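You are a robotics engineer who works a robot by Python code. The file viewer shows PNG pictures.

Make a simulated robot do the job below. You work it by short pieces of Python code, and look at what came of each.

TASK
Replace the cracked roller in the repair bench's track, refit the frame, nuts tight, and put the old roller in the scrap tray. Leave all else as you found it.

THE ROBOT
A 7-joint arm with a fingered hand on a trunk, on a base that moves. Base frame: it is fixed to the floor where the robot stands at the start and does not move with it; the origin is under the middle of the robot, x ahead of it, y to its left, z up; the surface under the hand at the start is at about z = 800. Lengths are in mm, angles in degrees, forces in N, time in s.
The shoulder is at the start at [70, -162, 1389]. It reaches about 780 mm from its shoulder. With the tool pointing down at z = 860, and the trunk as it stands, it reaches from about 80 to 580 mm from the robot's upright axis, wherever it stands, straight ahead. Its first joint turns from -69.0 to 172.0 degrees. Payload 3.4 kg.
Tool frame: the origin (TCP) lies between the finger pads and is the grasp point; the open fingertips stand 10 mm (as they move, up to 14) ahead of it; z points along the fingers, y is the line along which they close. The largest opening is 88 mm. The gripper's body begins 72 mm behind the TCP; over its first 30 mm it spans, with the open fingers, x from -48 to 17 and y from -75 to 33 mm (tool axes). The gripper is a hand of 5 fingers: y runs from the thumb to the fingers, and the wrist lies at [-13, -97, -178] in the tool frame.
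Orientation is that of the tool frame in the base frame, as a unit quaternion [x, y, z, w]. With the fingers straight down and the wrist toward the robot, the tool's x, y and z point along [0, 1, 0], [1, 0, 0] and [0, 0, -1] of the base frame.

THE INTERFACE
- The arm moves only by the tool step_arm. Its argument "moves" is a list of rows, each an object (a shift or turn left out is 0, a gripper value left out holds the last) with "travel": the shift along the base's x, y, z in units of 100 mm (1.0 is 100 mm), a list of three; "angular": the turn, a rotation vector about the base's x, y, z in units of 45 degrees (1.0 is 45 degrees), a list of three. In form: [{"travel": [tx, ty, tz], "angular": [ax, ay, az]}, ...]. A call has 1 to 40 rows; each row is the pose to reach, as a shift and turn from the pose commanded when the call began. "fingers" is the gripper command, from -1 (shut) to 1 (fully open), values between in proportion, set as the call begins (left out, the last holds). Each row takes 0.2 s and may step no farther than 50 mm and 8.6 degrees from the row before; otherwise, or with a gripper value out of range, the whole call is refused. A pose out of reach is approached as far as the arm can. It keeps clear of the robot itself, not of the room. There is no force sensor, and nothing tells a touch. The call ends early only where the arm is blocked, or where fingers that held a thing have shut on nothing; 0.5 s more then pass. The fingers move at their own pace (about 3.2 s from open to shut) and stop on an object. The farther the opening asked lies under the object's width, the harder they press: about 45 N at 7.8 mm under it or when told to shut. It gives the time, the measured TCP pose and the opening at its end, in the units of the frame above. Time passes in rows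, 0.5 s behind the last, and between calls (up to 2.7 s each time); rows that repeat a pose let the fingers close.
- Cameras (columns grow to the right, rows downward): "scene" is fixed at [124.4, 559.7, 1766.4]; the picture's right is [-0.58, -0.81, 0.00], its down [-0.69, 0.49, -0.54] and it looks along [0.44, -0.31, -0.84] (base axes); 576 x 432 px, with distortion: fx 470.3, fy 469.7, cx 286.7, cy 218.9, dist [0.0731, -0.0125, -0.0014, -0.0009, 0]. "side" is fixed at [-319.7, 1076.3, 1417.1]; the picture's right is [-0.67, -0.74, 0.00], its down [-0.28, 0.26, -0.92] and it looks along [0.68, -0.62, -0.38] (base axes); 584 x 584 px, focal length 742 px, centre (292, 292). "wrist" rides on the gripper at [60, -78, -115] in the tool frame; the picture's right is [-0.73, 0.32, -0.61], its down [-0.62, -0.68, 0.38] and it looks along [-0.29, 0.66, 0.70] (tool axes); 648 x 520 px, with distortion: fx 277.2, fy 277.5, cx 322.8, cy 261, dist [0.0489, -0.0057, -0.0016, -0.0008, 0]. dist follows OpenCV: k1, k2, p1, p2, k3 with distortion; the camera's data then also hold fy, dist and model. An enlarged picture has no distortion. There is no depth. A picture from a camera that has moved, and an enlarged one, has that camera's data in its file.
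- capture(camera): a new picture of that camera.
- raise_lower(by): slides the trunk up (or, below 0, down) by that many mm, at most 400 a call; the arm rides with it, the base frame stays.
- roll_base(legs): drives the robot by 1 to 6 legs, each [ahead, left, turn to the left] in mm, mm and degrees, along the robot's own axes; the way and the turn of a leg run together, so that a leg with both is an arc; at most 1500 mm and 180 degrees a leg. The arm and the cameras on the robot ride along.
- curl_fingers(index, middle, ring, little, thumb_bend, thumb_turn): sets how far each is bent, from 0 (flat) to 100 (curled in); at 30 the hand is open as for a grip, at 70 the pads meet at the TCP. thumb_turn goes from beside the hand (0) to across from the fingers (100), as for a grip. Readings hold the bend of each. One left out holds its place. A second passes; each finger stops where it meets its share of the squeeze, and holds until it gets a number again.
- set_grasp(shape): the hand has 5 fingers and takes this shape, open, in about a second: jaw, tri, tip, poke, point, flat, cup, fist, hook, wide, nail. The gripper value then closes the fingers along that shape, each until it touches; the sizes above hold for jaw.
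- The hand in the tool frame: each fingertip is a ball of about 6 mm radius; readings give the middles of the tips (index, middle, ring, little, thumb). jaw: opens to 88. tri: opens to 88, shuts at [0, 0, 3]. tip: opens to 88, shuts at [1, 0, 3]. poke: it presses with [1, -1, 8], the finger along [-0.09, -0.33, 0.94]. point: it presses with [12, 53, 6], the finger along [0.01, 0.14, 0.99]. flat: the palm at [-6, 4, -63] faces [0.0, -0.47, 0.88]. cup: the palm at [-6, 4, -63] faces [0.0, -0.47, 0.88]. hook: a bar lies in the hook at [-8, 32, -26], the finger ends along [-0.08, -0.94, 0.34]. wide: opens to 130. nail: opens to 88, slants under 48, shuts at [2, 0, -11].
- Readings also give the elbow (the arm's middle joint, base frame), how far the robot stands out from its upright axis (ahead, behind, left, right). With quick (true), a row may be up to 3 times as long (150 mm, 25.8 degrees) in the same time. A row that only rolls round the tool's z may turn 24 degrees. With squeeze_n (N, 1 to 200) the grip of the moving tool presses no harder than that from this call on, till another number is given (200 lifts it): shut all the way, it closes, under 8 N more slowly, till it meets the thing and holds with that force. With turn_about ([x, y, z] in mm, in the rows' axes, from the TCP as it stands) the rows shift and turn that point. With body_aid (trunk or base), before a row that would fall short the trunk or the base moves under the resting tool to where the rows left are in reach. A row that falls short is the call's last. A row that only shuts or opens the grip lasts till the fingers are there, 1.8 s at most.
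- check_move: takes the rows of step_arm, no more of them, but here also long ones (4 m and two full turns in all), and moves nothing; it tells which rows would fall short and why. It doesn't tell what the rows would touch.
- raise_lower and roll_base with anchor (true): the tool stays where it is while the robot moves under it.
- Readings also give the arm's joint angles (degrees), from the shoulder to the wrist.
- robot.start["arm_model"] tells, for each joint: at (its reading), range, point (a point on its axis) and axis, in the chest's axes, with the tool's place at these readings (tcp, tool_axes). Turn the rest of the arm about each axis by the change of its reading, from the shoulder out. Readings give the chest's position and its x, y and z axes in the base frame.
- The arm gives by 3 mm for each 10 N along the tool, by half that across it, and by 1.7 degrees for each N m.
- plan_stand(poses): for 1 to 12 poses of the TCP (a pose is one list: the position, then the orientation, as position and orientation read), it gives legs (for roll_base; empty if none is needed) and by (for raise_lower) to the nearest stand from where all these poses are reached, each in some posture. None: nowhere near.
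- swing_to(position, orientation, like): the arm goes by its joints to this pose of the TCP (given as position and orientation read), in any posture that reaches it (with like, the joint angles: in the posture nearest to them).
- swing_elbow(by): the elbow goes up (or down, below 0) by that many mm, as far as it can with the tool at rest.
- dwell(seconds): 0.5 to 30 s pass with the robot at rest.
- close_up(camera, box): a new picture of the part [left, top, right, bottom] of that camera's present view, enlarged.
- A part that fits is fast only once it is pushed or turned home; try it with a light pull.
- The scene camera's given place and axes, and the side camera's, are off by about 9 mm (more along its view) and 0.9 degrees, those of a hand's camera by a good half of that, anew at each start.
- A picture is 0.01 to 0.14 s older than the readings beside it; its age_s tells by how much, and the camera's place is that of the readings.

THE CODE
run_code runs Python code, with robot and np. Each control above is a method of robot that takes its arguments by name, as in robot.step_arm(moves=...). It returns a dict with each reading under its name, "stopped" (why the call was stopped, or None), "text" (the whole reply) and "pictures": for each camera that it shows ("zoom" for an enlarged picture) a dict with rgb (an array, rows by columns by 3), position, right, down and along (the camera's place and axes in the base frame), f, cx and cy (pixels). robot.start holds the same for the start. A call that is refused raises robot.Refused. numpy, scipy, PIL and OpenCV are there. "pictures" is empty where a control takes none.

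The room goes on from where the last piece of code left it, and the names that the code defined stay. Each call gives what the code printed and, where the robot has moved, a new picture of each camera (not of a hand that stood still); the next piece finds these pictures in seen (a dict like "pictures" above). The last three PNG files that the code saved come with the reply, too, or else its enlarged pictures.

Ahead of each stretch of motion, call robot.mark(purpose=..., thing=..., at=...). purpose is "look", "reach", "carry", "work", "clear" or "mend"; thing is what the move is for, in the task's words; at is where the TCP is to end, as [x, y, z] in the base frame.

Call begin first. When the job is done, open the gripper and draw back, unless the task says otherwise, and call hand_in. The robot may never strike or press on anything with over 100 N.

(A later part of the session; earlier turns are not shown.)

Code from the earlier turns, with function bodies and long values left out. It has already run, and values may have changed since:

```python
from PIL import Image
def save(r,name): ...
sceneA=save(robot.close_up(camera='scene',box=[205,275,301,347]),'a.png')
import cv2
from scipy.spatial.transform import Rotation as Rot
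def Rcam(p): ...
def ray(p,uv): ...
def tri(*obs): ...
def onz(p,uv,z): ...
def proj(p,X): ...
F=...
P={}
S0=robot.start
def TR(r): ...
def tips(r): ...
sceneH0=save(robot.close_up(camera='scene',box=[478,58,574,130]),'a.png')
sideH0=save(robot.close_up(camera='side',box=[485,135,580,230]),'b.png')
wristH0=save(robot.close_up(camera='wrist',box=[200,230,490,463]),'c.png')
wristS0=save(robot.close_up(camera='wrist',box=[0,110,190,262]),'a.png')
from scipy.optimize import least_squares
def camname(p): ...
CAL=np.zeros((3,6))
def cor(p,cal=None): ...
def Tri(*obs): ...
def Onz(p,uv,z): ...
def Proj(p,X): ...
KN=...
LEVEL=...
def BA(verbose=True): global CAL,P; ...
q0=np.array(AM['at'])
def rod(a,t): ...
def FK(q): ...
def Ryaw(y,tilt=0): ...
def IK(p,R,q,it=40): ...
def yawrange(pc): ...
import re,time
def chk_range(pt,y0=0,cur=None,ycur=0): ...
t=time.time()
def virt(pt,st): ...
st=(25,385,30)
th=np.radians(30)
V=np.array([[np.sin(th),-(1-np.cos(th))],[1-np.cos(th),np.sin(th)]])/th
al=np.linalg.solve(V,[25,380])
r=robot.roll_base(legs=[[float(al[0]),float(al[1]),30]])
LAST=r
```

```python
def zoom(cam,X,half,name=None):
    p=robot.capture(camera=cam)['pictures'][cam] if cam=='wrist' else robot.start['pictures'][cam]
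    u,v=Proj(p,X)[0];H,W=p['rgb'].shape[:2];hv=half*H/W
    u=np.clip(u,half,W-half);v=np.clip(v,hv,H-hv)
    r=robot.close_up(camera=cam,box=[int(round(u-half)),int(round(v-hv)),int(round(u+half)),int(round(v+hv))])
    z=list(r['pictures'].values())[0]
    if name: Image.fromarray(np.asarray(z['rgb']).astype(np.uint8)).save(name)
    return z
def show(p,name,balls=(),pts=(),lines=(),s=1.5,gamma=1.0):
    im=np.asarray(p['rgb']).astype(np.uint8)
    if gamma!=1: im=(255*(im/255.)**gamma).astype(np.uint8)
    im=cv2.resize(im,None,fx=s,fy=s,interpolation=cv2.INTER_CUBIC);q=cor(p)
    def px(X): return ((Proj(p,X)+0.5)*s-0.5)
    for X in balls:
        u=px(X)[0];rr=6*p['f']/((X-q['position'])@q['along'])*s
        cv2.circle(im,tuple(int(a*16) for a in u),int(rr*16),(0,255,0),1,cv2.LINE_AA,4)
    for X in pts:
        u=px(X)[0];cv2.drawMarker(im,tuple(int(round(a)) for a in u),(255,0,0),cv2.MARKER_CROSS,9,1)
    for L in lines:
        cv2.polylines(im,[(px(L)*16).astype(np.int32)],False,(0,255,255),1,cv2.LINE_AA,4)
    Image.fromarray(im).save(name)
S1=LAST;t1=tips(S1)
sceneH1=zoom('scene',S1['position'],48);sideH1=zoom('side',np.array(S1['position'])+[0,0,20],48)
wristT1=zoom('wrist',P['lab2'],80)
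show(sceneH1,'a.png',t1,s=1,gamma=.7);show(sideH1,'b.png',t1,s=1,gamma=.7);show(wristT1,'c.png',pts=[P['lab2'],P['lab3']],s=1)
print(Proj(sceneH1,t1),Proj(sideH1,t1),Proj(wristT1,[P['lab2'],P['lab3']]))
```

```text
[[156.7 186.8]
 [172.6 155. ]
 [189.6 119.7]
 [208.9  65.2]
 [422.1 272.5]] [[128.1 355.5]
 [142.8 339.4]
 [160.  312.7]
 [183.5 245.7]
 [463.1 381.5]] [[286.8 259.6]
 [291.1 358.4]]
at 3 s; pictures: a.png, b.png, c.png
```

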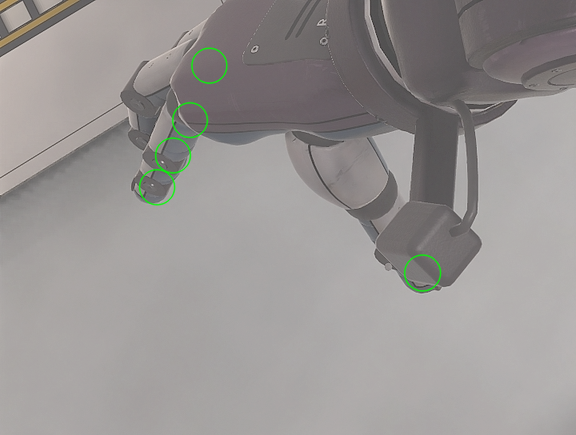

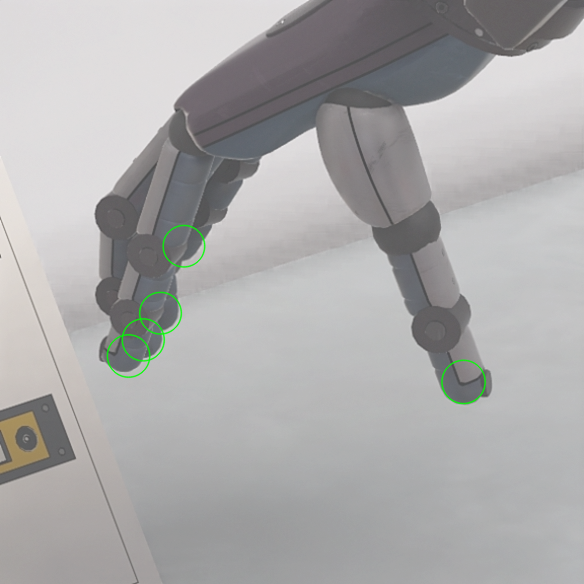

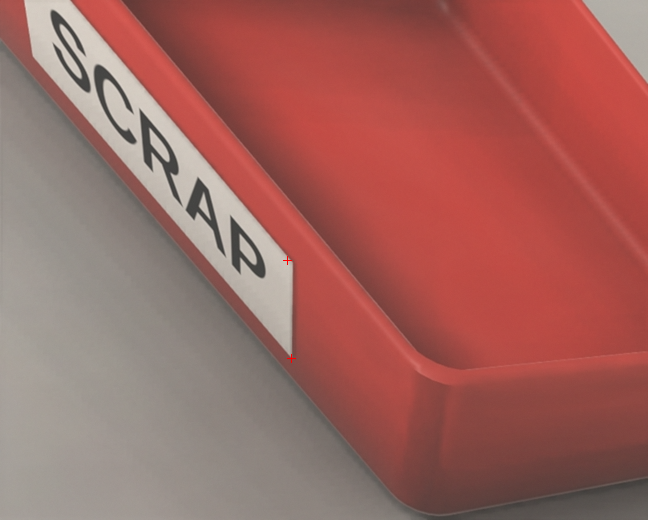

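```python
F['lab2'].append((wristT1,(292.5,261)));F['lab3'].append((wristT1,(291,356)));F['lab4'].append((wristT1,(32,56)))
KN+=[(sideH1,(464,383),t1[4],1),(sideH1,(126,354),t1[0],1),(sceneH1,(153,187),t1[0],1.2)]
BA(False);print(P['studA'],P['studB'])
def yaw_of(R): return np.degrees(np.arctan2(R[1,1],R[0,1]))
CMD={'p':np.array(S1['position'],float),'yaw':yaw_of(TR(S1)[1]),'tilt':0.}
def gv(gap): return float(np.clip(gap/44-1,-1,1))
LOG=[]
def rep(r):
    p,R=TR(r);e=Rot.from_matrix(R@Ryaw(CMD['yaw'],CMD['tilt']).T).as_rotvec(degrees=True)
    print('t',r['t'],'p',p,'dp',p-CMD['p'],'yaw %.1f'%CMD['yaw'],'dR',e,'gap',r['finger_gap'],'stop',r['stopped'])
def send(poses,gap=None,sq=None,check=False,quiet=False,**kw):
    global LAST
    R0=Ryaw(CMD['yaw'],CMD['tilt']);rows=[]
    for p,y,t in poses:
        if abs(t-CMD['tilt'])<1e-9: a=[0,0,(y-CMD['yaw'])/45]
        else: a=list(Rot.from_matrix(Ryaw(y,t)@R0.T).as_rotvec(degrees=True)/45)
        rows.append({'travel':[float(x) for x in (np.array(p)-CMD['p'])/100],'angular':[float(x) for x in a]})
    if check: return robot.check_move(moves=rows)['text']
    if gap is not None: kw['fingers']=gv(gap)
    if sq is not None: kw['squeeze_n']=sq
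    r=robot.step_arm(moves=rows,**kw);LAST=r
    CMD['p']=np.array(poses[-1][0],float);CMD['yaw']=poses[-1][1];CMD['tilt']=poses[-1][2]
    LOG.append((dict(CMD),{k:v for k,v in r.items() if k!='pictures'}))
    if not quiet: rep(r)
    if r['stopped']: print(r['text']); raise RuntimeError('stopped')
    return r
def path(wps,v=40,w=8.2):
    out=[];p0,y0,t0=CMD['p'],CMD['yaw'],CMD['tilt']
    for wp in wps:
        p=np.array(wp[0],float);y=wp[1] if len(wp)>1 and wp[1] is not None else y0
        vv=wp[2] if len(wp)>2 else v;t=wp[3] if len(wp)>3 else t0
        n=int(max(1,np.ceil(np.linalg.norm(p-p0)/vv-1e-6),np.ceil(np.hypot(y-y0,t-t0)/w-1e-6)))
        out+=[(p0+(p-p0)*k/n,y0+(y-y0)*k/n,t0+(t-t0)*k/n) for k in range(1,n+1)]
        p0,y0,t0=p,y,t
    return out
def go(*wps,**kw): return send(path(wps),**kw)
A=P['studA'].copy()
r=robot.set_grasp(shape='tri');print(r['text'])
r=go(([A[0],A[1],905],-30),gap=44);print(r['text'])
```

```text
[474.  425.1 874.7] [487.7 105.8 874.7]
t: 3.8
position: [604.9, 332.1, 961.2]
orientation: [0.502, 0.865, 0.0, -0.001]
finger_gap: 86.2
shape: tri
bend: [31.0, 30.0, 92.0, 92.0, 30.0, 97.0]
fingertips: [[7.4, 49.3, 2.2], [-7.0, 50.2, 2.5], [-21.5, -5.6, -41.8], [-30.6, -8.7, -46.7], [0.3, -49.8, 0.9]]
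joint angles: [24.8, 61.7, -52.1, 92.9, 35.8, -38.3, 42.2]
elbow: [374.9, 86.4, 1245.0]
trunk travel left (down, up): [-875.0, 65.0]
robot x, y, heading: [29.3, 379.4, 29.7]
stands out: [542.0, 261.0, 261.0, 497.0]
chest position: [29.4, 375.7, 1389.0]
chest axes: [[0.8677, 0.497, -0.0003], [-0.497, 0.8677, 0.0022], [0.0014, -0.0018, 1.0]]
t 7.6 p [473.9 426.  906.2] dp [-0.1  0.9  1.2] yaw -30.0 dR [ 0.   0.  -0.1] gap 42.3 stop None
t: 7.6
position: [473.9, 426.0, 906.2]
orientation: [0.866, 0.499, 0.0, 0.0]
finger_gap: 42.3
shape: tri
bend: [50.0, 50.0, 95.0, 96.0, 53.0, 100.0]
fingertips: [[6.8, 28.0, 2.4], [-7.0, 27.8, 3.6], [-21.2, -6.9, -45.8], [-31.0, -7.6, -52.4], [-0.2, -27.2, 1.9]]
joint angles: [69.9, 27.0, -130.8, 98.0, 39.4, -81.1, 159.2]
elbow: [453.2, 298.7, 1275.4]
joints allow a turn about the tool's z of: [20.0, -360.0]
trunk travel left (down, up): [-875.0, 65.0]
robot x, y, heading: [29.3, 379.3, 29.7]
stands out: [448.0, 261.0, 261.0, 359.0]
chest position: [29.8, 377.9, 1389.4]
chest axes: [[0.8677, 0.4971, -0.0007], [-0.4971, 0.8677, 0.0014], [0.0013, -0.0008, 1.0]]
at 8 s; pictures: scene, wrist, side
```

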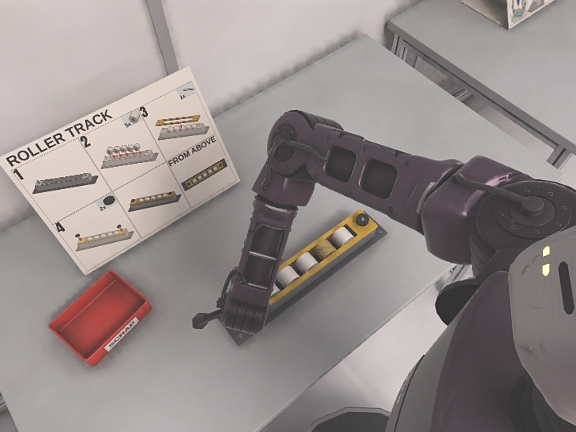

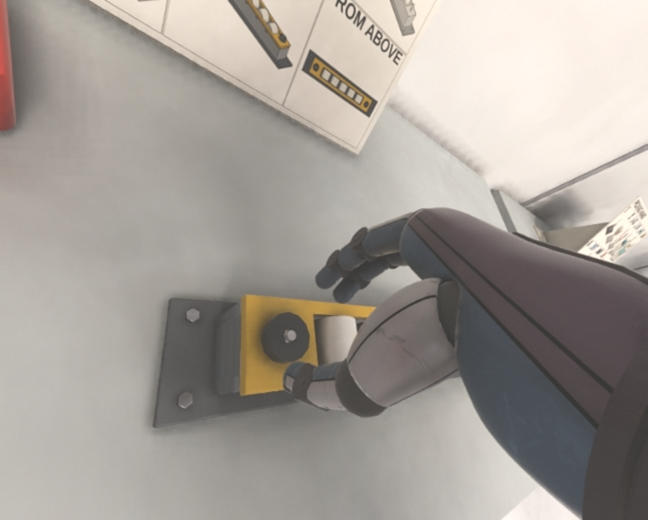

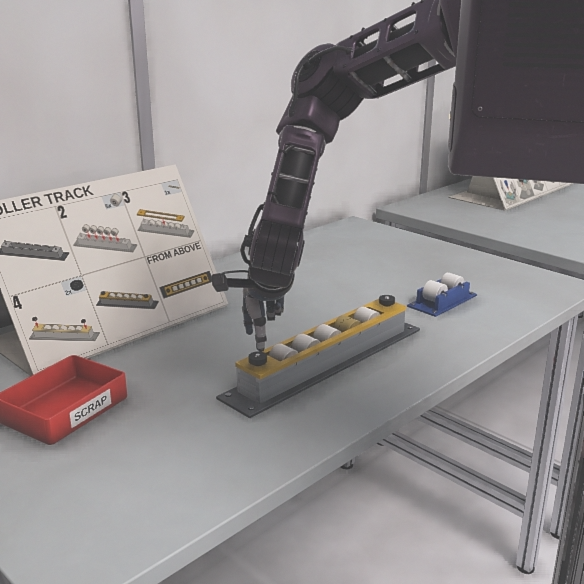

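```python
S2=LAST;t2=tips(S2)
wristA2=zoom('wrist',A+[0,10,-20],120);sideA2=zoom('side',A+[0,0,10],48)
ks=['studA','fA_far','fA_near','boltA_far','boltA_near','baseA_near','baseA_far']
show(wristA2,'a.png',t2[[0,1,4]],[P[k] for k in ks],s=1.5,gamma=.8);show(sideA2,'b.png',t2[[0,1,4]],[A],s=1.5,gamma=.7)
print(Proj(wristA2,[P[k] for k in ks])*1.5,Proj(wristA2,t2)*1.5,Proj(sideA2,t2)*1.5)
```

```text
[[602.9 373.2]
 [417.1 207.9]
 [419.8 613.7]
 [201.6 285.3]
 [175.6 625.2]
 [ 61.1 730.7]
 [115.2 214.7]] [[ 747.   143.5]
 [ 808.1  203.5]
 [1133.   405.9]
 [1250.2  454.3]
 [ 642.3  532.5]] [[362.5 270. ]
 [442.1 269.2]
 [556.9  82.1]
 [615.6  42.2]
 [457.9 407.1]]
at 8 s; pictures: a.png, b.png
```

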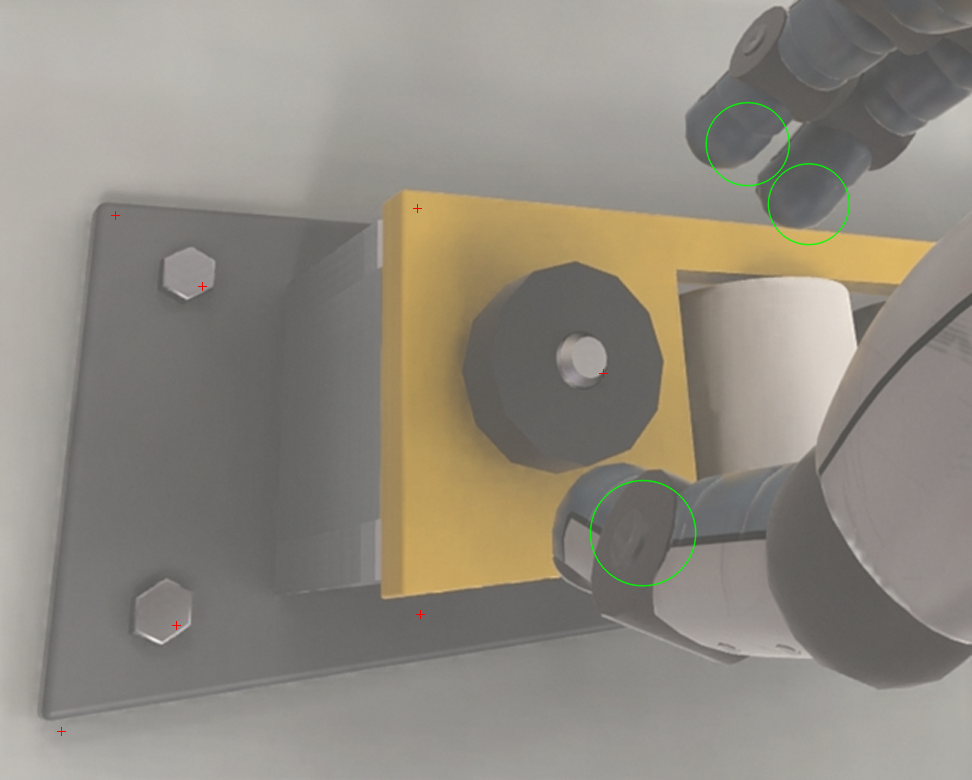

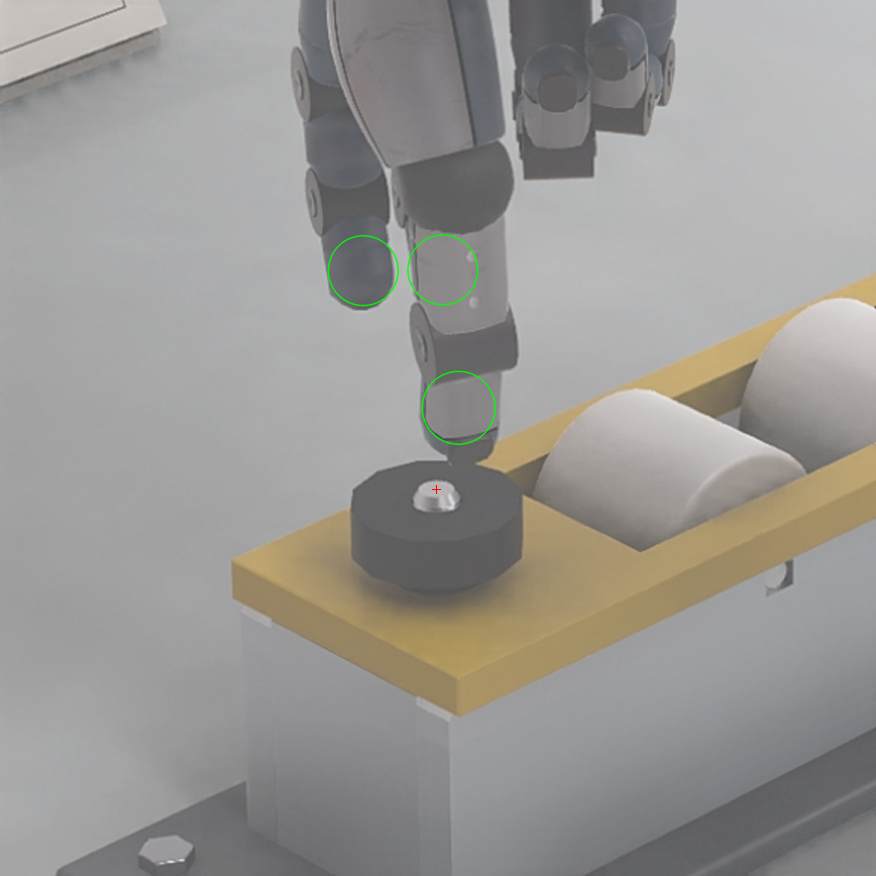

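```python
for S,w in ((S0,wristH0),(S1,wristT1),(S2,wristA2),(S2,S2['pictures'].get('wrist',wristA2))):
    p,R=TR(S);print(R.T@(w['position']-p),np.array2string(Rot.from_matrix(R.T@Rcam(w)).as_rotvec(degrees=True),precision=2))
r=robot.capture(camera='wrist');print(r['text'],r.keys())
print(np.array2string(CAL,precision=2))
def U(u,v,s=1.5): return ((u+.5)/s-.5,(v+.5)/s-.5)
for k,uv in [('studA',(588,357)),('fA_far',(403,190)),('fA_near',(403,597)),('boltA_far',(190,272)),('boltA_near',(164,610))]: F[k].append((wristA2,U(*uv)))
KN+=[(wristA2,U(725,127),t2[0],1),(wristA2,U(795,187),t2[1],1),(sideA2,U(360,272),t2[0],1),(sideA2,U(460,415),t2[4],1.5)]
BA()
```

```text
[  57.2  -78.6 -115.5] [-39.34  45.6  136.17]
[  59.1  -76.7 -114.5] [-39.39  45.59 136.03]
[  60.1  -78.2 -114.8] [-39.31  45.74 136.08]
[  60.1  -78.2 -114.8] [-39.31  45.74 136.08]
taken dict_keys(['stopped', 'text', 'taken', 'pictures'])
[[-5.28 -0.09  3.43 -0.25 -0.25  0.61]
 [ 2.16  1.1   4.84 -0.63 -0.01  0.07]
 [-1.97 -6.62  2.19  0.13 -0.26 -0.41]]
[[-5.74  0.25  3.65 -0.17 -0.23  0.69]
 [ 0.55  1.79  4.75 -0.61  0.04  0.12]
 [-0.25 -4.99  4.19  0.21 -0.29 -0.33]]
studA [475.8 424.5 873.5] sd [0.7 0.8 0.8] res [0.3 0.2 0.5]
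studB [489.2 104.6 873.5] sd [0.7 1.  0.8] res [0.3 0.3]
fA_far [503.3 447.6 857.6] sd [0.7 0.8 0.8] res [0.8 0.3 0.7]
fA_near [445.7 445.2 857.6] sd [0.7 0.8 0.8] res [0.2 0.1 0.4]
fB_near [460.7  82.  857.7] sd [0.7 1.  0.8] res [0.2 0.3]
wB_far [506.4 135.5 857.6] sd [0.7 0.9 0.8] res [0.2 0.3]
wB_near [468.9 134.1 857.7] sd [0.7 0.9 0.8] res [0.1 0.2]
boltA_far [501.4 465.8 808.1] sd [0.7 0.8 0.8] res [0.5 0.5 0.1]
boltA_near [447.3 463.7 808.1] sd [0.7 0.8 0.8] res [0.6 0.4 0.3]
boltB_near [464.4  63.1 808. ] sd [0.8 1.  0.8] res [0.1 0.2]
baseA_near [434.3 477.2 804.1] sd [0.8 0.8 0.8] res [0.2 0.3]
baseA_far [513.7 480.5 804.2] sd [0.8 0.8 0.8] res [0.3 0.6]
baseB_near [452.2  47.9 804.1] sd [0.8 1.  0.8] res [0.2 0.3]
S_b1 [531.3 -28.2 806.8] sd [0.8 1.  0.8] res [0.4 0.5]
S_b2 [479.6 -30.8 806.8] sd [0.8 1.  0.8] res [0.5 0.5]
S_b3 [ 485.2 -163.   806.7] sd [0.8 0.9 0.7] res [0.5 0.5 0.2]
S_ax1 [481.8 -67.7 829.4] sd [0.8 1.1 0.9] res [0.4 0.4]
S_ax2 [ 484.7 -128.1  828.8] sd [0.8 1.1 0.9] res [0.1 0.1]
lab1 [576.8 694.3 835.5] sd [0.9 1.  0.9] res [0.4 0.4]
lab2 [598.3 617.3 835.7] sd [0.8 0.9 0.9] res [1.1 0.7 0.9]
lab3 [598.8 617.1 809.5] sd [0.9 0.9 1. ] res [0.6 0.6 0.6]
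lab4 [577.1 694.4 809.5] sd [0.9 1.  1. ] res [0.5 0.1 0.8]
known [1.3 0.3 0.6 0.8 0.7 1.8 2.5 2.4 1.1 0.6 0.9 1.5 2.  1.4 1.2 1.1]
at 8 s; pictures: none, as the robot has not moved
```

```python
NA=np.array([475.6,424.3])
r=send(path([([*NA,880],-30,15),([*NA,869.3],-30,6)]))
def hold(n=1): return [(CMD['p'].copy(),CMD['yaw'],CMD['tilt'])]*n
r=send(hold(1),gap=0,sq=30);print(r['fingertips'],r['bend'])
sideA3=zoom('side',A,48);wristA3=zoom('wrist',A,90);t3=tips(r)
show(wristA3,'a.png',t3[[0,1,4]],[P['studA']],s=1.2,gamma=.8);show(sideA3,'b.png',t3[[0,1,4]],[P['studA']],s=1.2,gamma=.7)
```

```text
t 9.4 p [474.6 424.4 868.7] dp [-1.   0.1 -0.6] yaw -30.0 dR [-0.1  0.1 -0.1] gap 42.3 stop None
t 11.1 p [474.  424.6 868.6] dp [-1.6  0.3 -0.7] yaw -30.0 dR [-0.1  0.1 -0.1] gap 17.1 stop None
[[10.0, 14.6, 3.2], [-9.9, 12.8, 1.7], [-20.6, -5.6, -51.3], [-29.9, -7.1, -56.1], [1.7, -16.5, 1.5]] [61.0, 65.0, 99.0, 100.0, 59.0, 100.0]
at 11 s; pictures: scene, wrist, side, a.png, b.png
```

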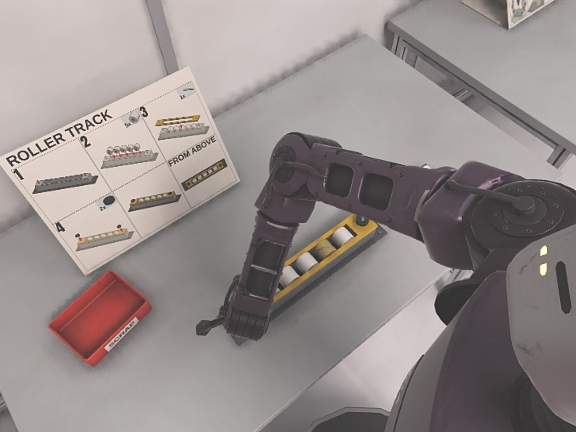

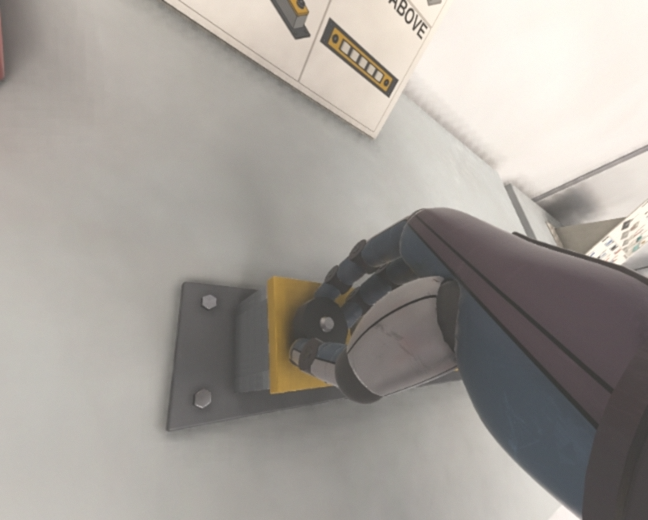

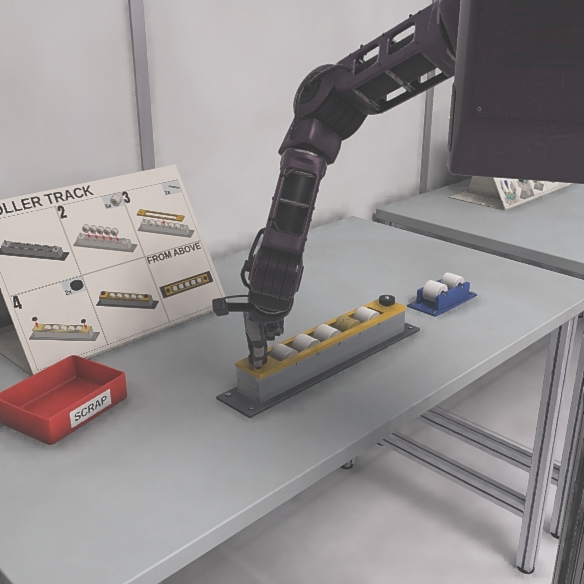

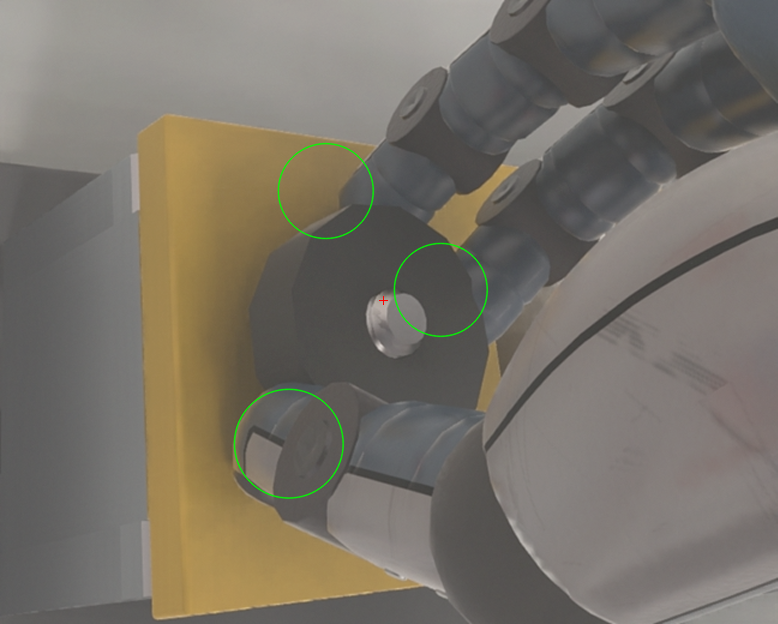

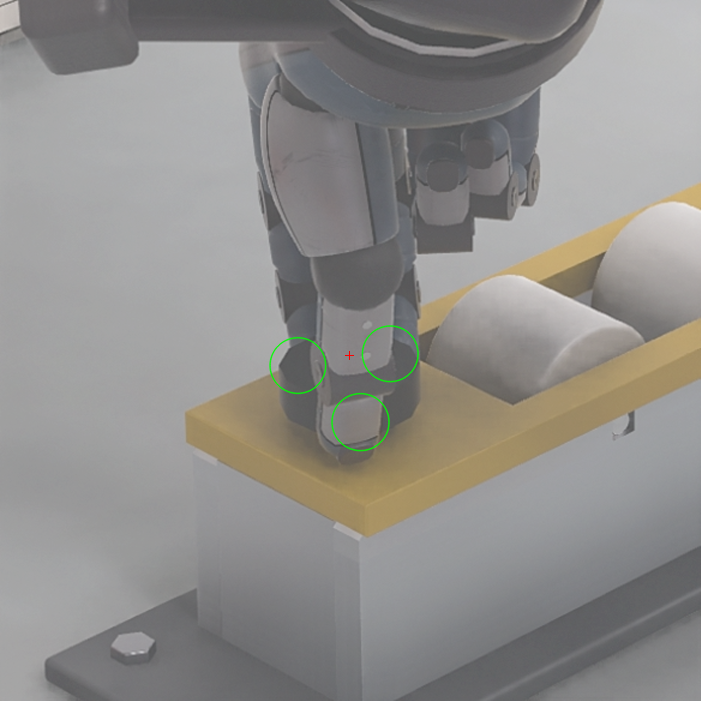

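```python
S3=LAST
robot.mark(purpose='work',thing='left nut: unscrew',at=[*NA,870])
ps=path([([*NA,870.3],150)],w=12)
print(send(ps,check=True))
r=send(ps);print(r['text']);S4=r
sideA4=zoom('side',A,48);wristA4=zoom('wrist',A,90);sceneA4=zoom('scene',A,48);t4=tips(r)
show(wristA4,'a.png',t4[[0,1,4]],[P['studA']],s=1.2,gamma=.8);show(sideA4,'b.png',t4[[0,1,4]],[P['studA']],s=1.2,gamma=.7);show(sceneA4,'c.png',t4[[0,1,4]],[P['studA']],s=1.2,gamma=.7)
```

```text
every row is in reach
fingertips at the last pose, as now bent (base frame): [[458.0, 424.0, 868.0], [469.0, 440.0, 869.0], [491.0, 440.0, 922.0], [497.0, 447.0, 927.0], [489.0, 414.0, 869.0]]
t 14.7 p [478.3 432.8 870.8] dp [2.7 8.5 0.5] yaw 150.0 dR [0.3 0.  0. ] gap 12.6 stop None
t: 14.7
position: [478.3, 432.8, 870.8]
orientation: [-0.5, 0.866, 0.002, 0.001]
finger_gap: 12.6
shape: tri
bend: [61.0, 70.0, 100.0, 100.0, 62.0, 100.0]
fingertips: [[7.1, 16.4, 2.7], [-7.9, 6.8, 1.1], [-21.0, -3.6, -55.6], [-31.0, -6.1, -60.4], [-6.3, -9.3, 0.0]]
joint angles: [58.2, 33.5, -110.1, 53.7, -45.9, 57.1, 55.3]
elbow: [440.4, 257.2, 1238.3]
joints allow a turn about the tool's z of: [210.0, -210.0]
trunk travel left (down, up): [-875.0, 65.0]
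robot x, y, heading: [29.2, 379.5, 29.7]
stands out: [526.0, 261.0, 261.0, 377.0]
chest position: [32.1, 382.2, 1389.3]
chest axes: [[0.8676, 0.4973, -0.0043], [-0.4973, 0.8676, -0.0003], [0.0036, 0.0024, 1.0]]
at 15 s; pictures: scene, wrist, side, a.png, b.png, c.png
```

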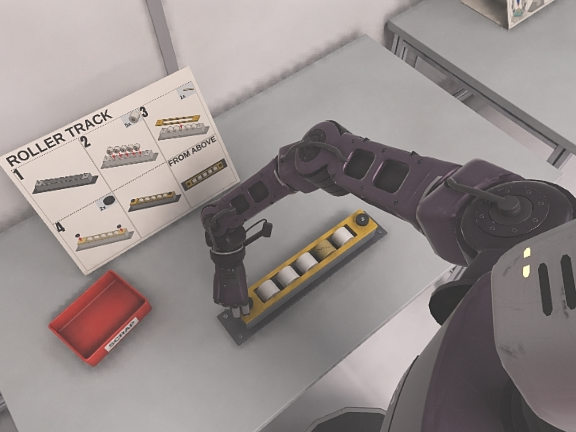

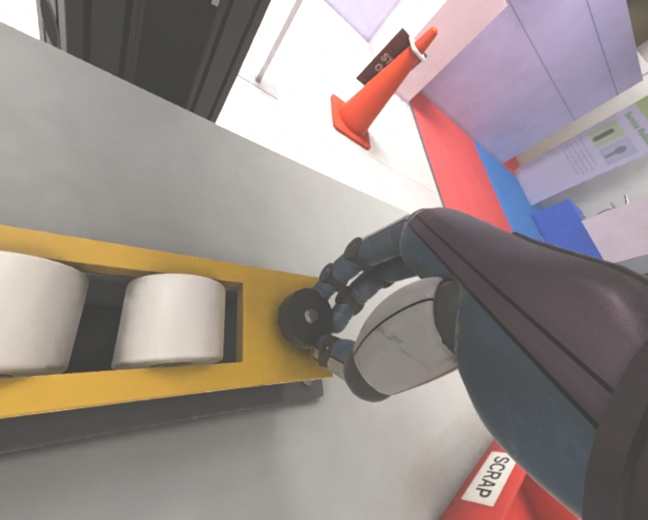

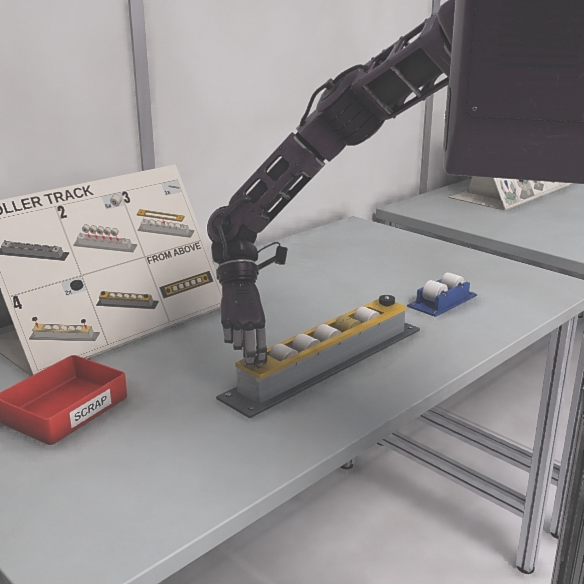

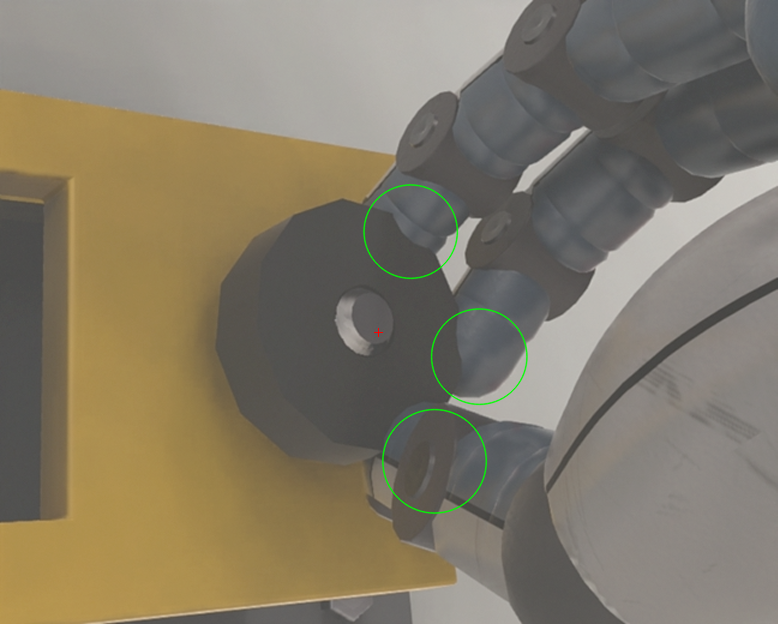

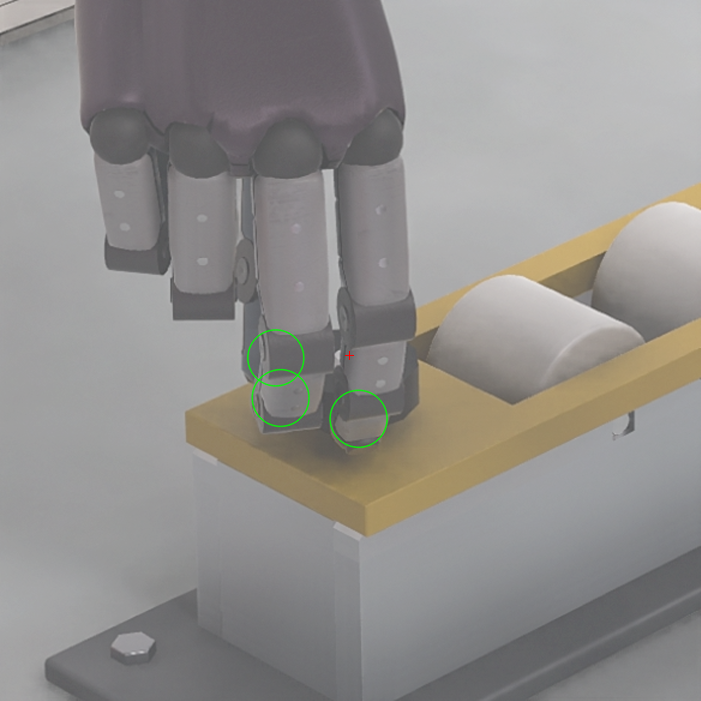

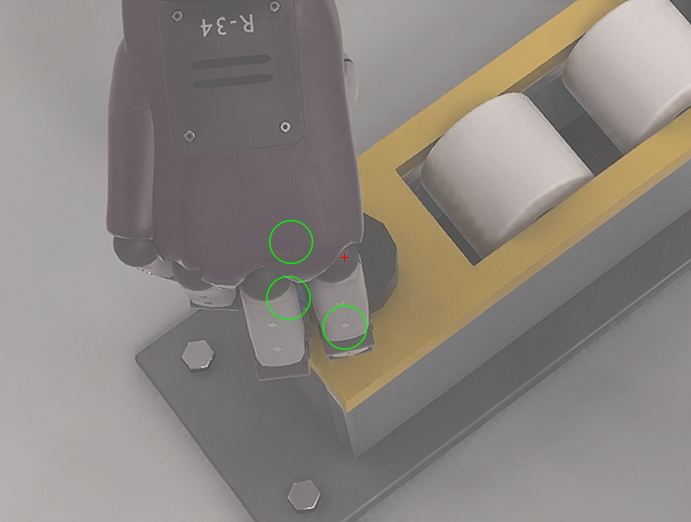

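```python
r=send(hold(1),gap=42);print(r['text']);S5=r
sideA5=zoom('side',A,48);wristA5=zoom('wrist',A,90);t5=tips(r)
show(wristA5,'a.png',t5[[0,1,4]],[P['studA']],s=1.5,gamma=.8);show(sideA5,'b.png',t5[[0,1,4]],[P['studA']],s=1.5,gamma=.7)
for S,w in ((S3,wristA3),(S4,wristA4),(S5,wristA5)):
    p,R=TR(S);print(R.T@(w['position']-p),np.array2string(Rot.from_matrix(R.T@Rcam(w)).as_rotvec(degrees=True),precision=2))
```

```text
t 16.4 p [475.9 424.9 871.1] dp [0.3 0.6 0.8] yaw 150.0 dR [-0.3  0.2 -0.1] gap 42.3 stop None
t: 16.4
position: [475.9, 424.9, 871.1]
orientation: [-0.499, 0.866, -0.001, -0.003]
finger_gap: 42.3
shape: tri
bend: [50.0, 51.0, 95.0, 96.0, 53.0, 100.0]
fingertips: [[7.1, 27.2, 3.2], [-6.5, 26.1, 2.8], [-21.0, -6.3, -47.6], [-31.0, -6.7, -52.0], [-0.1, -28.0, 2.1]]
joint angles: [58.3, 33.9, -110.6, 54.1, -46.0, 57.1, 55.8]
elbow: [438.2, 252.0, 1237.9]
joints allow a turn about the tool's z of: [210.0, -210.0]
trunk travel left (down, up): [-875.0, 65.0]
robot x, y, heading: [29.3, 379.3, 29.7]
stands out: [521.0, 261.0, 261.0, 382.0]
chest position: [31.0, 377.1, 1389.5]
chest axes: [[0.8677, 0.4971, -0.0008], [-0.4971, 0.8677, 0.0017], [0.0015, -0.001, 1.0]]
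[  57.5  -77.4 -114.8] [-39.45  45.67 136.03]
[  60.5  -78.6 -113.6] [-39.37  45.67 135.93]
[  60.6  -77.7 -114.3] [-39.6   45.39 135.97]
at 16 s; pictures: scene, wrist, side, a.png, b.png
```

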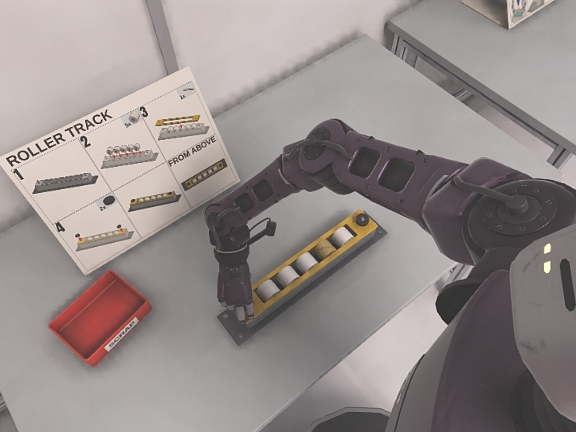

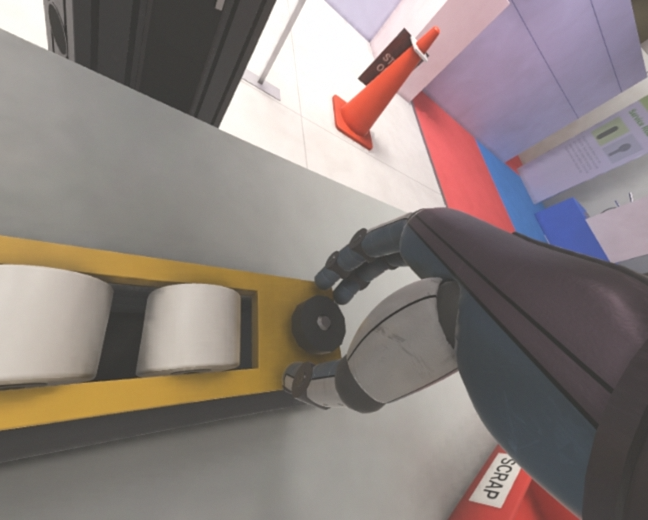

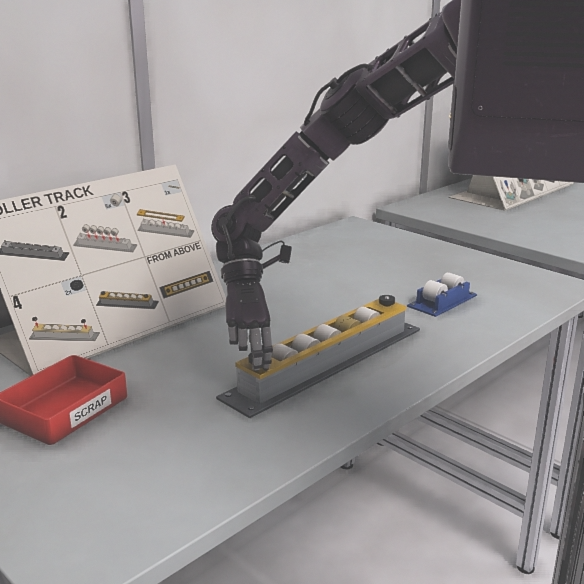

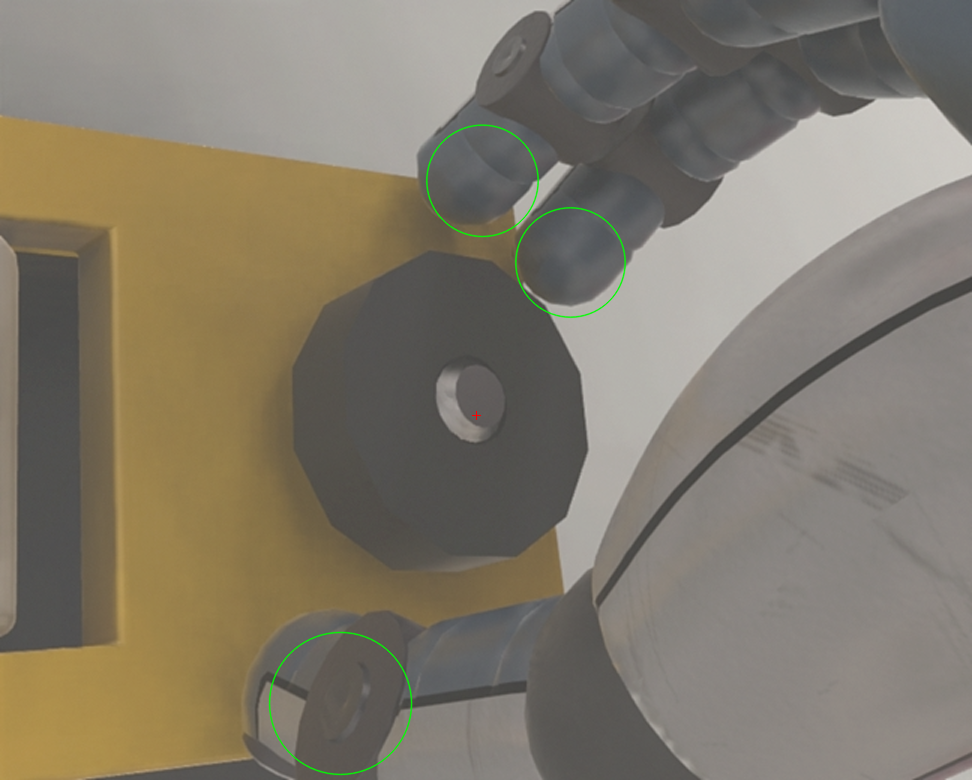

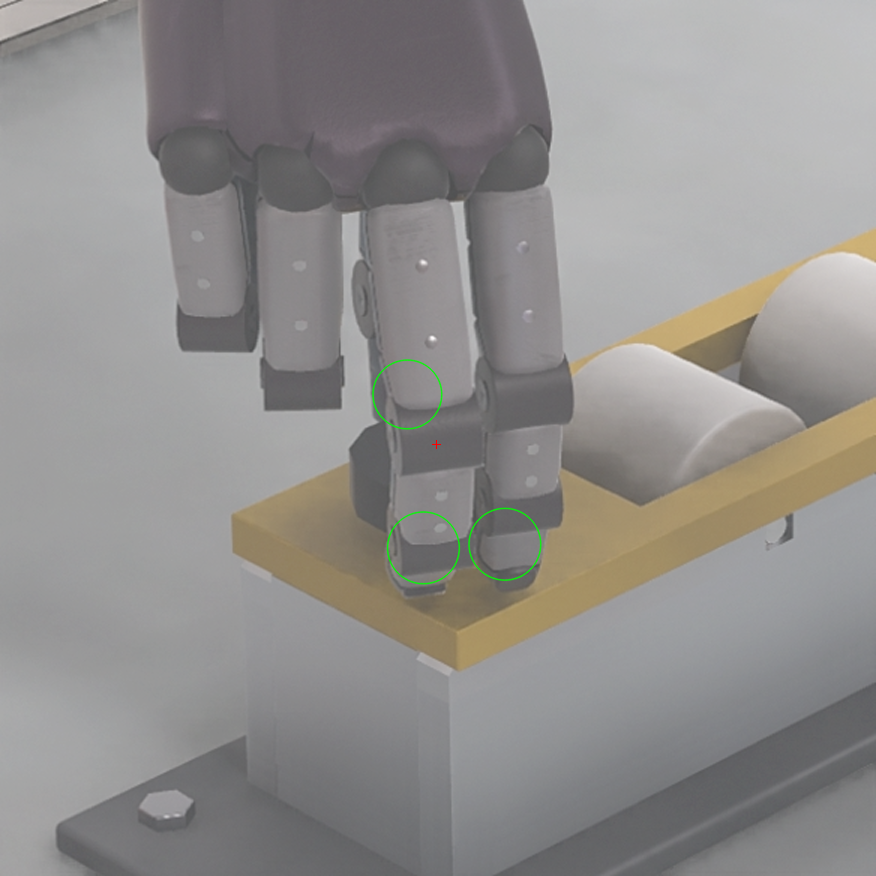

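```python
shots=[(S0,[wristH0,wristS0]),(S1,[wristT1]),(S2,[wristA2]),(S3,[wristA3]),(S4,[wristA4]),(S5,[wristA5])]
RCT=Rot.from_matrix([TR(S)[1].T@Rcam(w[0]) for S,w in shots]).mean().as_matrix();PCT=np.array([59.7,-78,-114.8])
def fuse(S,ws,sid=None):
    p,R=TR(S);w=ws[0]
    Rw=Rcam(w)@RCT.T;Rm=Rot.from_matrix([R,Rw]).mean().as_matrix()
    pm=(p+np.array(w['position'])-Rm@PCT)/2
    for w in ws:
        w['position']=pm+Rm@PCT;w['right'],w['down'],w['along']=(Rm@RCT).T;w['shot']=sid;w['tcp']=(pm,Rm)
    S['position']=list(pm);S['orientation']=list(Rot.from_matrix(Rm).as_quat());S['shot']=sid
for i,(S,ws) in enumerate(shots): fuse(S,ws,i);print(np.array(S['position']))
NS=6
t0,t1,t2,t5=tips(S0),tips(S1),tips(S2),tips(S5)
KN=[(sceneH0,(111,224),t0[0],1.2,0),(sceneH0,(327,368),t0[4],1.2,0),(sideH0,(119,416),t0[0],1.2,0),(sideH0,(141,413),t0[1],1.2,0),(sideH0,(381,472),t0[4],1.2,0),
 (wristH0,(310,63),t0[0],.7,0),(wristH0,(344,95),t0[1],.7,0),(wristH0,(385,118),t0[2],.7,0),(wristH0,(168,452),t0[4],1.5,0),
 (sideH1,(464,383),t1[4],.8,1),(sideH1,(126,354),t1[0],.8,1),(sceneH1,(153,187),t1[0],1,1),
 (wristA2,U(725,127),t2[0],.7,2),(wristA2,U(795,187),t2[1],.7,2),(sideA2,U(360,272),t2[0],.8,2),(sideA2,U(460,415),t2[4],1.5,2),
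 (wristA5,U(472,170),t5[0],.7,5),(wristA5,U(571,251),t5[1],.7,5),(sideA5,U(511,550),t5[0],1.2,5),(sideA5,U(424,555),t5[1],1.2,5)]
F['studA']+=[(wristA3,U(403,318,1.2)),(wristA5,U(480,396))]
F['fA_far']+=[(wristA3,U(165,114,1.2))];F['fA_near']+=[(wristA3,U(190,616,1.2))]
F['wA_far']=[(sceneA,(288,94)),(wristA2,U(676,269)),(wristA5,U(124,645))]
F['wA_near']=[(sceneA,(354,175)),(sideA2,U(641,552)),(wristA5,U(117,226))]
LEVEL[1]+=['wA_far','wA_near']
def BA(verbose=True):
    global CAL,P,DS
    names=list(F.keys());n0=18+6*NS
    x0=np.r_[CAL.ravel(),np.zeros(6*NS),np.array([Tri(*F[k])[0] for k in names]).ravel()]
    def pre(p,uv):
        o,d=ray(p,uv);R=Rcam(p);return camname(p),o,R,R.T@d
    ob=[(i,p.get('shot'),p.get('tcp'))+pre(p,uv) for i,k in enumerate(names) for p,uv in F[k]]
    kn=[(X,s,sid)+pre(p,uv) for p,uv,X,s,sid in KN]
    def res(x,split=False):
        cal=x[:18].reshape(3,6);ds=x[18:n0].reshape(-1,6);X=x[n0:].reshape(-1,3);dR=Rot.from_rotvec(np.radians(cal[:,3:])).as_matrix();sR=Rot.from_rotvec(np.radians(ds[:,3:])).as_matrix()
        def e(Xp,c,o,R,d):
            v=dR[c].T@(R.T@(Xp-o)-cal[c,:3]); return v-(v@d)*d
        r1=np.array([e(X[i] if sid is None else tcp[0]+sR[sid].T@(X[i]-tcp[0]-ds[sid,:3]),c,o,R,d)/0.3 for i,sid,tcp,c,o,R,d in ob])
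        r2=np.array([e(Xp if c==2 else Xp+ds[sid,:3],c,o,R,d)/s for Xp,s,sid,c,o,R,d in kn])
        r3=[]
        for L in LEVEL:
            z=np.array([X[names.index(k),2] for k in L]); r3+=list((z-z.mean())/0.3)
        r4=(cal/np.array([[5,5,8,.55,.55,.55],[5,5,8,.55,.55,.55],[3,3,4,.35,.35,.35]])).ravel()
        r5=(ds/[.7,.7,.6,.08,.08,.08]).ravel()
        if split: return r1,r2
        return np.r_[r1.ravel(),r2.ravel(),r3,r4,r5]
    s=least_squares(res,x0,loss='soft_l1',f_scale=2,max_nfev=30)
    CAL=s.x[:18].reshape(3,6);DS=s.x[18:n0].reshape(-1,6);P=dict(zip(names,s.x[n0:].reshape(-1,3)))
    r1,r2=res(s.x,True)
    if verbose:
        print(np.array2string(CAL,precision=2));print(np.array2string(DS,precision=2))
        for i,k in enumerate(names): print(k,P[k],'res',np.array([np.linalg.norm(r) for r,o in zip(r1,ob) if o[0]==i]))
        print('known',np.linalg.norm(r2,axis=1))
BA()
```

```text
[ 479.7 -329.   962.4]
[605.7 332.4 962.4]
[474.  426.2 906.2]
[473.7 423.5 868.6]
[478.3 432.3 870.2]
[475.6 424.6 870.9]
[[-6.24  0.64  3.51 -0.18 -0.18  0.65]
 [ 1.08  0.93  5.19 -0.63  0.05  0.07]
 [-0.16 -5.08  2.13  0.05 -0.24 -0.24]]
[[ 0.1   0.07 -0.14 -0.01  0.02  0.02]
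 [-0.35 -0.22  0.19  0.01  0.01  0.01]
 [-0.07 -0.64 -0.06 -0.   -0.   -0.01]
 [ 1.18  1.24  0.02  0.   -0.01 -0.01]
 [-0.   -0.    0.    0.    0.   -0.  ]
 [-0.75 -0.24  0.03 -0.    0.   -0.01]]
studA [474.4 424.7 874.6] res [0.4 0.6 0.  0.8 0.5]
studB [488.  105.1 874.6] res [0.3 0.3]
fA_far [501.9 447.7 858.8] res [0.7 0.3 0.8 0.3]
fA_near [444.4 445.3 858.8] res [0.4 0.2 0.8 1.1]
fB_near [459.6  82.6 858.9] res [0.2 0.4]
wB_far [505.2 136.  858.8] res [0.2 0.2]
wB_near [467.7 134.6 858.8] res [0.2 0.3]
boltA_far [499.9 465.8 809.3] res [0.7 0.5 0.2]
boltA_near [445.9 463.8 809.4] res [0.8 0.3 0.4]
boltB_near [463.2  63.7 809.3] res [0.1 0.1]
baseA_near [433.  477.2 805.3] res [0.3 0.4]
baseA_far [512.2 480.6 805.5] res [0.3 0.5]
baseB_near [451.1  48.5 805.3] res [0.2 0.3]
S_b1 [530.  -27.5 808.2] res [0.4 0.4]
S_b2 [478.4 -30.1 808.1] res [0.5 0.5]
S_b3 [ 484.1 -162.1  808.1] res [0.7 0.5 0.4]
S_ax1 [480.7 -67.  830.7] res [0.4 0.4]
S_ax2 [ 483.6 -127.4  830.1] res [0.2 0.2]
lab1 [575.3 694.  836.5] res [0.4 0.4]
lab2 [596.9 617.1 836.6] res [1.5 0.6 1. ]
lab3 [597.2 617.  810.6] res [0.6 0.7 0.5]
lab4 [575.5 694.1 810.5] res [0.7 0.  0.8]
wA_far [494.4 395.6 858.7] res [0.9 0.5 0.4]
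wA_near [456.4 394.1 858.8] res [1.  0.6 0.4]
known [1.5 0.3 1.2 0.5 0.4 0.7 1.3 0.9 1.5 0.9 0.7 0.8 1.4 0.6 0.9 0.7 0.7 1.6 0.7 0.3]
at 16 s; pictures: none, as the robot has not moved
```

```python
OFF=np.array([-0.5,0.3,0.7])   # true - commanded
NA=P['studA'][:2]-OFF[:2]
def ease(n,k=2):
    w=np.ones(n)
    for i in range(min(k,n//2)): w[i]=w[-1-i]=(i+1)/(k+1)
    return np.cumsum(w)/w.sum()
GX=np.array([-0.5,0,0])  # nut centre in the tool frame
def at(c,z,y): return np.array([c[0],c[1],z])-Ryaw(y)@GX
def spin(c,z1,y1,w=12):
    y0=CMD['yaw'];c0=CMD['p']+Ryaw(y0)@GX;c1=np.array([c[0],c[1],z1])
    n=int(np.ceil(abs(y1-y0)/w))+2
    return [(at(c0+(c1-c0)*s,c0[2]+(z1-c0[2])*s,y0+(y1-y0)*s),y0+(y1-y0)*s,0.) for s in ease(n)]
def look(X,sid=None,scene=False,hw=90,s=1.5,pts=()):
    S=LAST;sdz=zoom('side',X,48);w=zoom('wrist',X,hw);fuse(S,[w],sid);t=tips(S)[[0,1,4]]
    print('fused',np.array(S['position']),'-CMD',np.array(S['position'])-CMD['p'],'tips',[S['fingertips'][i] for i in (0,1,4)])
    show(w,'a.png',t,[X,*pts],s=s,gamma=.8);show(sdz,'b.png',t,[X,*pts],s=s,gamma=.7);scz=None
    if scene: scz=zoom('scene',X,48);show(scz,'c.png',t,[X,*pts],s=s,gamma=.7)
    return w,sdz,scz
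send(spin(NA,872.7,0,w=18),gap=44)
r=send(hold(1),gap=0,sq=12);print(r['fingertips'])
r=send(spin(NA,872.7+5,240));print(r['joint angles'])
w6,s6,_=look(P['studA'])
```

```text
t 19.1 p [474.5 425.6 875. ] dp [-0.4  0.7  2.3] yaw 0.0 dR [ 0.1  0.2 -0.2] gap 43.3 stop None
t 20.9 p [474.4 425.5 875. ] dp [-0.5  0.6  2.3] yaw 0.0 dR [ 0.1  0.2 -0.1] gap 20.7 stop None
[[7.6, 15.6, 3.0], [-6.5, 16.4, 3.1], [-20.9, -5.4, -50.8], [-30.1, -5.5, -55.5], [1.1, -18.1, 3.0]]
t 25.7 p [476.5 423.3 876. ] dp [ 1.1 -0.8 -1.7] yaw 240.0 dR [0.2 0.2 0.1] gap 19.8 stop None
[67.0, 14.5, -130.9, 53.1, -73.0, 76.1, 8.1]
fused [476.9 423.7 875.6] -CMD [ 1.5 -0.5 -2.1] tips [[7.4, 16.1, 2.7], [-7.7, 17.4, 2.6], [-0.9, -17.8, 2.9]]
at 26 s; pictures: scene, wrist, side, a.png, b.png
```

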